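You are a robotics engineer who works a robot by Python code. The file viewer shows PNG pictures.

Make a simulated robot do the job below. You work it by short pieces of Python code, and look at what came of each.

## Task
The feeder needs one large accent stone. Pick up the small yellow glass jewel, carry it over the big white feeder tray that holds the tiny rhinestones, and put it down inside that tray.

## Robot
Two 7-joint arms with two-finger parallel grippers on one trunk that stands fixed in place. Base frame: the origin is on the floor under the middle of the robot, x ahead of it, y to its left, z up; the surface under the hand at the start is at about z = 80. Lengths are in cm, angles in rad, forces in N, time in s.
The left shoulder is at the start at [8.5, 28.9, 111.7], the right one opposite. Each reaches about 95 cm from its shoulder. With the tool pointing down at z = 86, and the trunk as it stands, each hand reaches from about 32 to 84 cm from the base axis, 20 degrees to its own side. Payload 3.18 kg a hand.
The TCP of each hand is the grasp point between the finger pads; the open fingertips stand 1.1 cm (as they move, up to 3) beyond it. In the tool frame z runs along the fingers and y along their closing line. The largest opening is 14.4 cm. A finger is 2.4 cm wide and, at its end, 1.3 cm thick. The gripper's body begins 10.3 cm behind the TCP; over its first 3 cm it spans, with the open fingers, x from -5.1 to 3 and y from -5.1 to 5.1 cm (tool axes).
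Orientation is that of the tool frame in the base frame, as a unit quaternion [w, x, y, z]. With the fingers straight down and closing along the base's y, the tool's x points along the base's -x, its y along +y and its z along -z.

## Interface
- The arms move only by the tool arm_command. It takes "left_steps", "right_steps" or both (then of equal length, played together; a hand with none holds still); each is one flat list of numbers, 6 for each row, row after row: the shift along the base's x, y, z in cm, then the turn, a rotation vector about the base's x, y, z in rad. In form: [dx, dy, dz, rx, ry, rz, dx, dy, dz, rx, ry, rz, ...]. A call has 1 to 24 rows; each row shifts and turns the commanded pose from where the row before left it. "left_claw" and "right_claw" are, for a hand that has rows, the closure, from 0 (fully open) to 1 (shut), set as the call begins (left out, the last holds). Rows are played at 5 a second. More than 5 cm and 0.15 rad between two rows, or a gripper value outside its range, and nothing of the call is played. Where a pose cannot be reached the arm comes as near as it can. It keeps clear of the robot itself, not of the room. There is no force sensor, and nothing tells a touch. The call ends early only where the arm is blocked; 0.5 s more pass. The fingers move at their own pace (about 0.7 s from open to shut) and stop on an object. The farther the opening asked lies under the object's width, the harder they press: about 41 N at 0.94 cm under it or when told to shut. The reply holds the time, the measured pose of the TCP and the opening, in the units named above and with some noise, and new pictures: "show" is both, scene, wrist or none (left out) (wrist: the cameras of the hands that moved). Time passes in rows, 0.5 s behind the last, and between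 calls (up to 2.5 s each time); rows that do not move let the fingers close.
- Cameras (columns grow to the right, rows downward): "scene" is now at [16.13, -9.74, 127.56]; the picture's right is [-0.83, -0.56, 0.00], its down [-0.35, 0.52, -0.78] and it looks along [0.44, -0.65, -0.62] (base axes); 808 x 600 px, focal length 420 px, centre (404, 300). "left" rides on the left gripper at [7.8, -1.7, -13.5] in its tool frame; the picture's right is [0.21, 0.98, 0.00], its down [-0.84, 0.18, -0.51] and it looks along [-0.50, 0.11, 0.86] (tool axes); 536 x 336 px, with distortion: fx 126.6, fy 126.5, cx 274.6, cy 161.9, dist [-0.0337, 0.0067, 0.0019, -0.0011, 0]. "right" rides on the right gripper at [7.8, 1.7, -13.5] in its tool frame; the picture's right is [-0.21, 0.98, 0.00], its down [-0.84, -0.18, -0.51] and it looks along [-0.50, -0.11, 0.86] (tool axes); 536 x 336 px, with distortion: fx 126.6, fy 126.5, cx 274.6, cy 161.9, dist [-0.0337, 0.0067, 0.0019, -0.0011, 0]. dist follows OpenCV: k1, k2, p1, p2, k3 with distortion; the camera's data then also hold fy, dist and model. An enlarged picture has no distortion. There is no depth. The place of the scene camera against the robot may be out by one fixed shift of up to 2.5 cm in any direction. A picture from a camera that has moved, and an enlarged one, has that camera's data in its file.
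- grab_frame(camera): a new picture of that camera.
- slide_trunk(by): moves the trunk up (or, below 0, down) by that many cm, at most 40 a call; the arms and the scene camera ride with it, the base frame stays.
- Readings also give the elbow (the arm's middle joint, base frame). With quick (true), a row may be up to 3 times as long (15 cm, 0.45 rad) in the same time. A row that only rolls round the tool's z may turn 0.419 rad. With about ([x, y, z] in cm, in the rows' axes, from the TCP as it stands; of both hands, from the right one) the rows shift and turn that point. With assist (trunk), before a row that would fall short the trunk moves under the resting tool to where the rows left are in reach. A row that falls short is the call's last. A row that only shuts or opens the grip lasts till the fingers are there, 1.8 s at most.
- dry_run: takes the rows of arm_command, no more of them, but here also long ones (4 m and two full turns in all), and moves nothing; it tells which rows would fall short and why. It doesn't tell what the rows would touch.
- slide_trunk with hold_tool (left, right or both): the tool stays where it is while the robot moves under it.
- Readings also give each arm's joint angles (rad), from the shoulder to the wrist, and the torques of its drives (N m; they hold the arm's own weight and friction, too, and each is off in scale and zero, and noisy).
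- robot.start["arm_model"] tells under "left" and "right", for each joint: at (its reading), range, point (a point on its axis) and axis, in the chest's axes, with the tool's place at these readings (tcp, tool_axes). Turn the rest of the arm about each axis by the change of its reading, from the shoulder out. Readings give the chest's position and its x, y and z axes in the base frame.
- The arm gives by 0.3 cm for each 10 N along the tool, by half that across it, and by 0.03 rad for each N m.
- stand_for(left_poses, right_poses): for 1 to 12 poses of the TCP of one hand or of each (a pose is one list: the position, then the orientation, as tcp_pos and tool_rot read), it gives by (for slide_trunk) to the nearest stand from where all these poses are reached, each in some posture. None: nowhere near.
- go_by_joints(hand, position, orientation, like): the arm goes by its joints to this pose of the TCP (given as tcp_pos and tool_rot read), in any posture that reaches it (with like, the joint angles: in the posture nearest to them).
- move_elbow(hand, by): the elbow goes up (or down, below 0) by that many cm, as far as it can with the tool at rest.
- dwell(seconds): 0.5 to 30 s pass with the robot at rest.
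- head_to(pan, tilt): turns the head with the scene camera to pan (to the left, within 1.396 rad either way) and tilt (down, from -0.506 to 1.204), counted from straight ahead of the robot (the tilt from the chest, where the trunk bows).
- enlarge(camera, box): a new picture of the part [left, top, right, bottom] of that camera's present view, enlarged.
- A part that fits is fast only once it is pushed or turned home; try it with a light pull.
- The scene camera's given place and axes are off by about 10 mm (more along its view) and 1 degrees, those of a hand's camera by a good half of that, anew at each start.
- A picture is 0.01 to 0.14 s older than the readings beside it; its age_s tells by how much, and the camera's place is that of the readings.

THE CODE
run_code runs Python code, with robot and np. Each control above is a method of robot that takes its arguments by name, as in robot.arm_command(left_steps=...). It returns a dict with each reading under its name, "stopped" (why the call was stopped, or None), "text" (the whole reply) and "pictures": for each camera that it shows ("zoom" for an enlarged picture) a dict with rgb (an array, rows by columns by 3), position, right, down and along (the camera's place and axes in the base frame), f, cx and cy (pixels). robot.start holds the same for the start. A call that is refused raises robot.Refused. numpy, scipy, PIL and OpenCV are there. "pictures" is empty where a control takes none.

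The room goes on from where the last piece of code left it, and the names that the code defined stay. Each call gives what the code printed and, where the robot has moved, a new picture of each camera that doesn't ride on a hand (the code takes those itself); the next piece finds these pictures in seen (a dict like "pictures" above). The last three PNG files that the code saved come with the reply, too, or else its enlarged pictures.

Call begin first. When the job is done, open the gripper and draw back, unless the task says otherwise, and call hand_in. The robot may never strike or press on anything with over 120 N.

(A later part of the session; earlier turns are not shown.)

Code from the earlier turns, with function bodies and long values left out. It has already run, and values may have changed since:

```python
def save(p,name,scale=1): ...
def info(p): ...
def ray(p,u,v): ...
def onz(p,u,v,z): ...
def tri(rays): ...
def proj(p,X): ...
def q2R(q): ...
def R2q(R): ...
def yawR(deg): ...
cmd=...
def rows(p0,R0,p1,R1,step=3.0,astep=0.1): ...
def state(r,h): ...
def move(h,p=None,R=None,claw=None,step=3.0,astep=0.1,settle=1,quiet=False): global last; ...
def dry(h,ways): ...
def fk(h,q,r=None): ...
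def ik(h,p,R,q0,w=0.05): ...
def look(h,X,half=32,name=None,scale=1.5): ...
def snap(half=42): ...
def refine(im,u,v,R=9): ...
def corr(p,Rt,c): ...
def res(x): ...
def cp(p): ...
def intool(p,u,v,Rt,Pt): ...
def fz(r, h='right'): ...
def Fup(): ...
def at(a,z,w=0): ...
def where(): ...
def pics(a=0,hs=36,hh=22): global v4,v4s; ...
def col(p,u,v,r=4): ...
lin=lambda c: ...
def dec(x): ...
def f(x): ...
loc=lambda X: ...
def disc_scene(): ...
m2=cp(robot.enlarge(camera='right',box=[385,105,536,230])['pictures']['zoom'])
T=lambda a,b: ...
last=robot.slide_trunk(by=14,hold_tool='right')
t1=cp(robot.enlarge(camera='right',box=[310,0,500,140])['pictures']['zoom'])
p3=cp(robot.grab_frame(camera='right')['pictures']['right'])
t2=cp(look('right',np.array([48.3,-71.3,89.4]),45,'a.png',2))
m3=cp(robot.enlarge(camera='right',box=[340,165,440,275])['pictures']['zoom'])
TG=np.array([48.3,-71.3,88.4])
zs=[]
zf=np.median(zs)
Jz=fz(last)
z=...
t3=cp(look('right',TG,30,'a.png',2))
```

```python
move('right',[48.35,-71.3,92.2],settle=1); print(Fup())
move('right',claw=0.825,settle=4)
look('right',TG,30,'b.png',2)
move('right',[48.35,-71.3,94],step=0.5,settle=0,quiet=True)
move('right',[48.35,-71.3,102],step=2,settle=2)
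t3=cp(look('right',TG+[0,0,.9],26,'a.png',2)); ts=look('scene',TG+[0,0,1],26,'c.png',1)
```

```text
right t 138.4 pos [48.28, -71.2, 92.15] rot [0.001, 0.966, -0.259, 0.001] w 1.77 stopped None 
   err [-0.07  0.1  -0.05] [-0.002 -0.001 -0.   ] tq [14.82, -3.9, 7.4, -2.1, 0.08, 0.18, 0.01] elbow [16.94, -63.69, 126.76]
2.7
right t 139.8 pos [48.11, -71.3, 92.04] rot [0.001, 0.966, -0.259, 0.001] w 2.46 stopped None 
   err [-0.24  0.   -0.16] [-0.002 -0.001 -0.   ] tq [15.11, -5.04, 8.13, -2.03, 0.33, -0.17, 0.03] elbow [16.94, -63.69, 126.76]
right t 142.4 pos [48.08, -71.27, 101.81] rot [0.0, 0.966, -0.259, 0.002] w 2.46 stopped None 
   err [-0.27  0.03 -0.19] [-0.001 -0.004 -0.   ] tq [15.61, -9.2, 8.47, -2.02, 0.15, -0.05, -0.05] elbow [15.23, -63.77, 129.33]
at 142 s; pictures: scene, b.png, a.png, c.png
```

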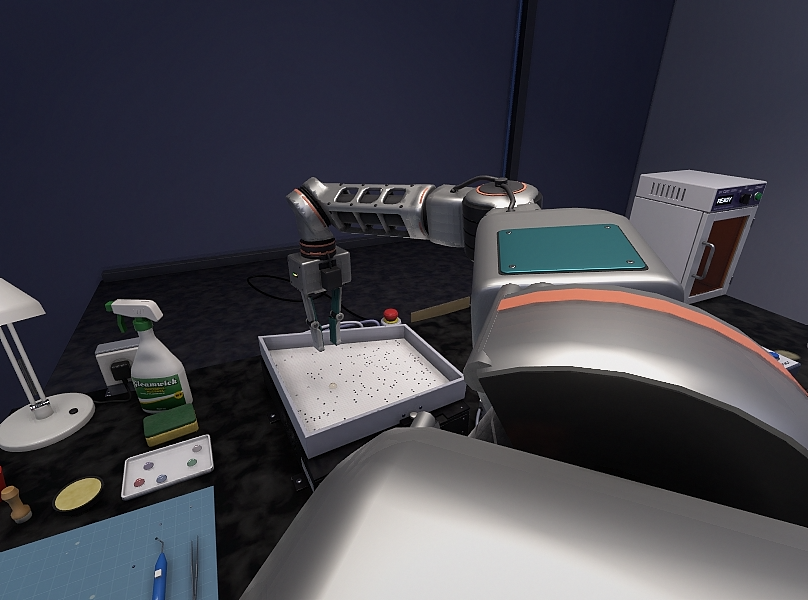

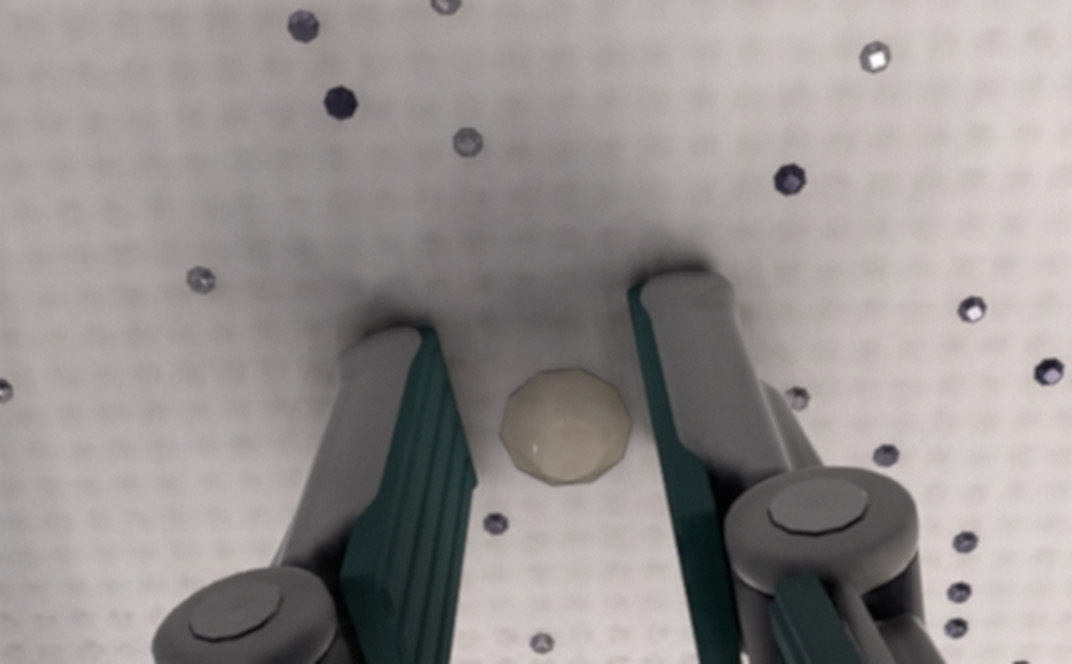

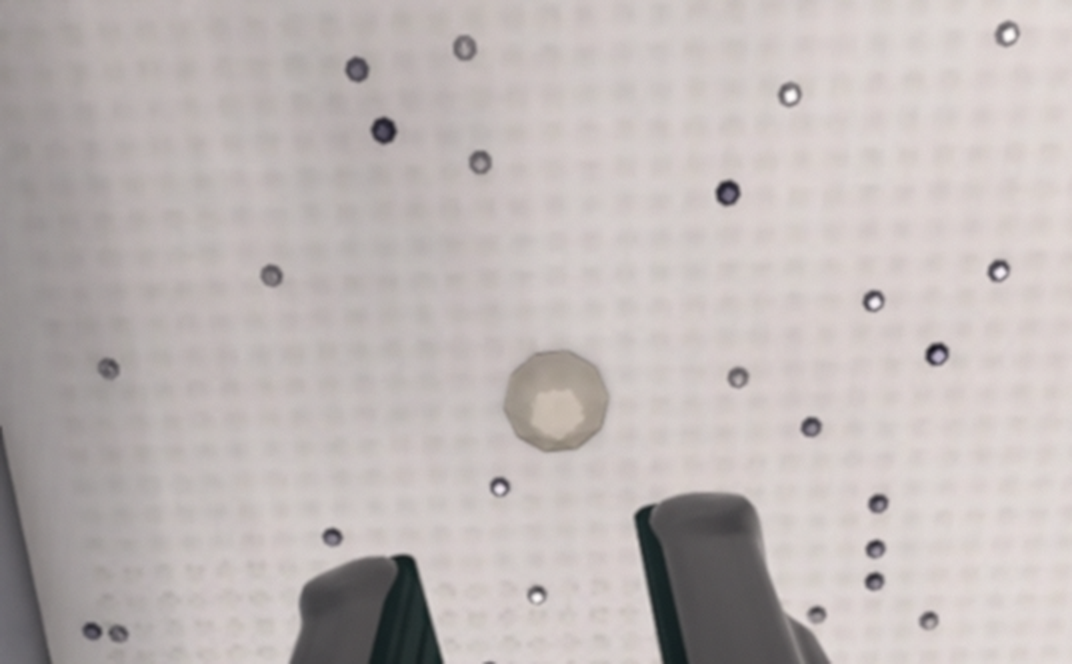

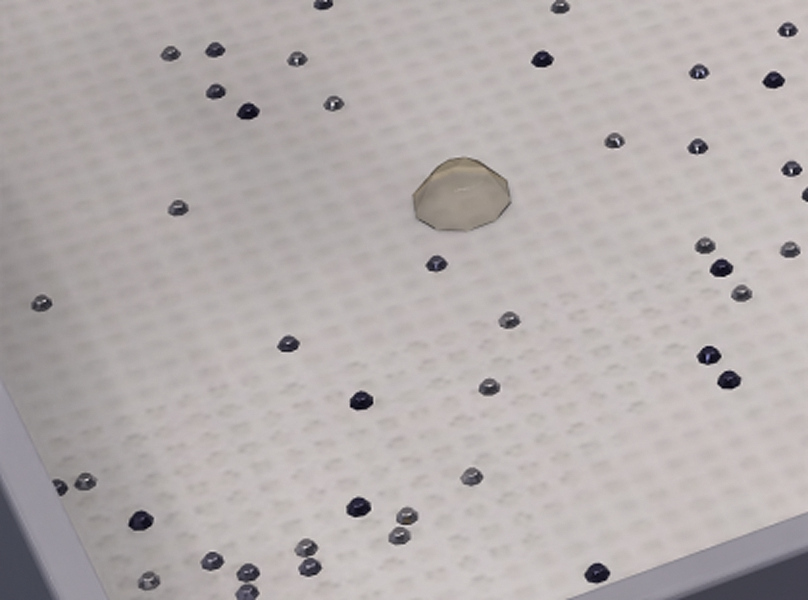

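```python
move('right',[48.35,-71.3,112],step=2.5,settle=0,quiet=True)
move('right',[48,-48,120],claw=0.0,step=3,settle=2)
last=robot.dwell(seconds=2)
r=robot.head_to(pan=-0.85,tilt=0.75)
look('scene',np.array([46,-72,89.3]),85,'a.png',1)
look('scene',np.array([64,-27,80.5]),130,'b.png',1)
```

```text
right t 146.4 pos [47.7, -48.02, 119.8] rot [-0.001, 0.966, -0.259, 0.001] w 14.4 stopped None 
   err [-0.3  -0.02 -0.2 ] [ 0.001 -0.002 -0.   ] tq [15.99, -10.38, 8.91, -2.99, 0.22, 0.04, 0.03] elbow [18.11, -61.52, 136.39]
at 150 s; pictures: scene, a.png, b.png
```

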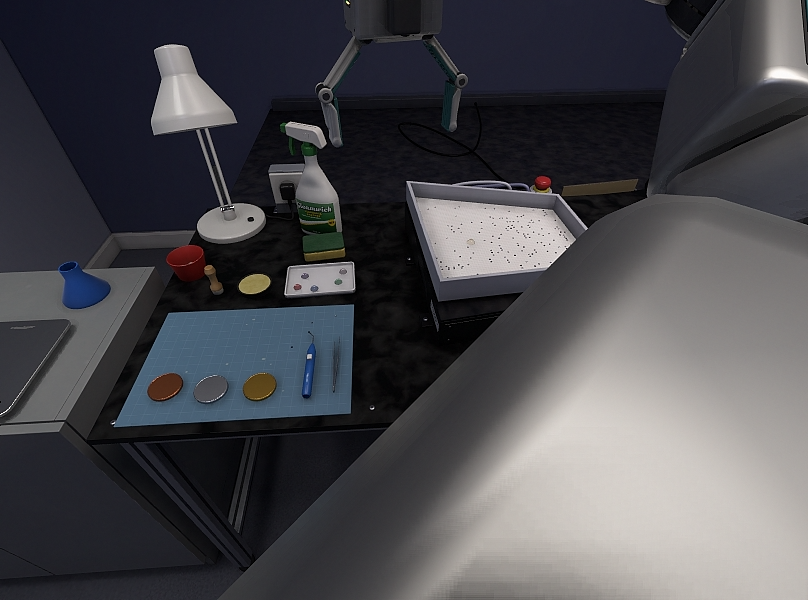

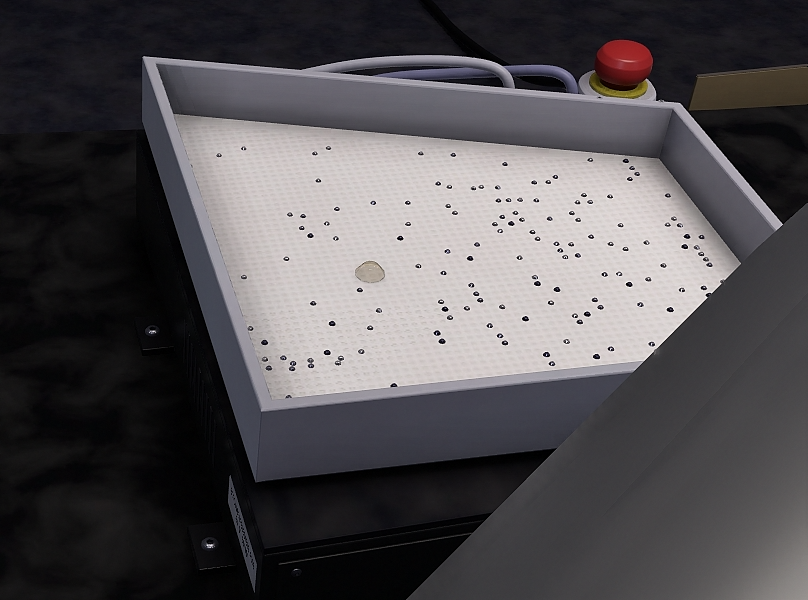

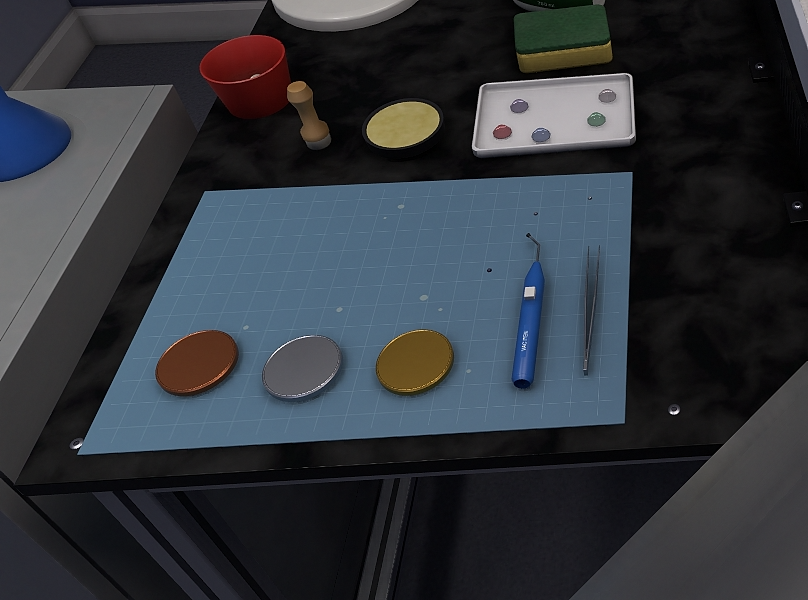

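Request:
hand_in()

```text
Handed in.
```

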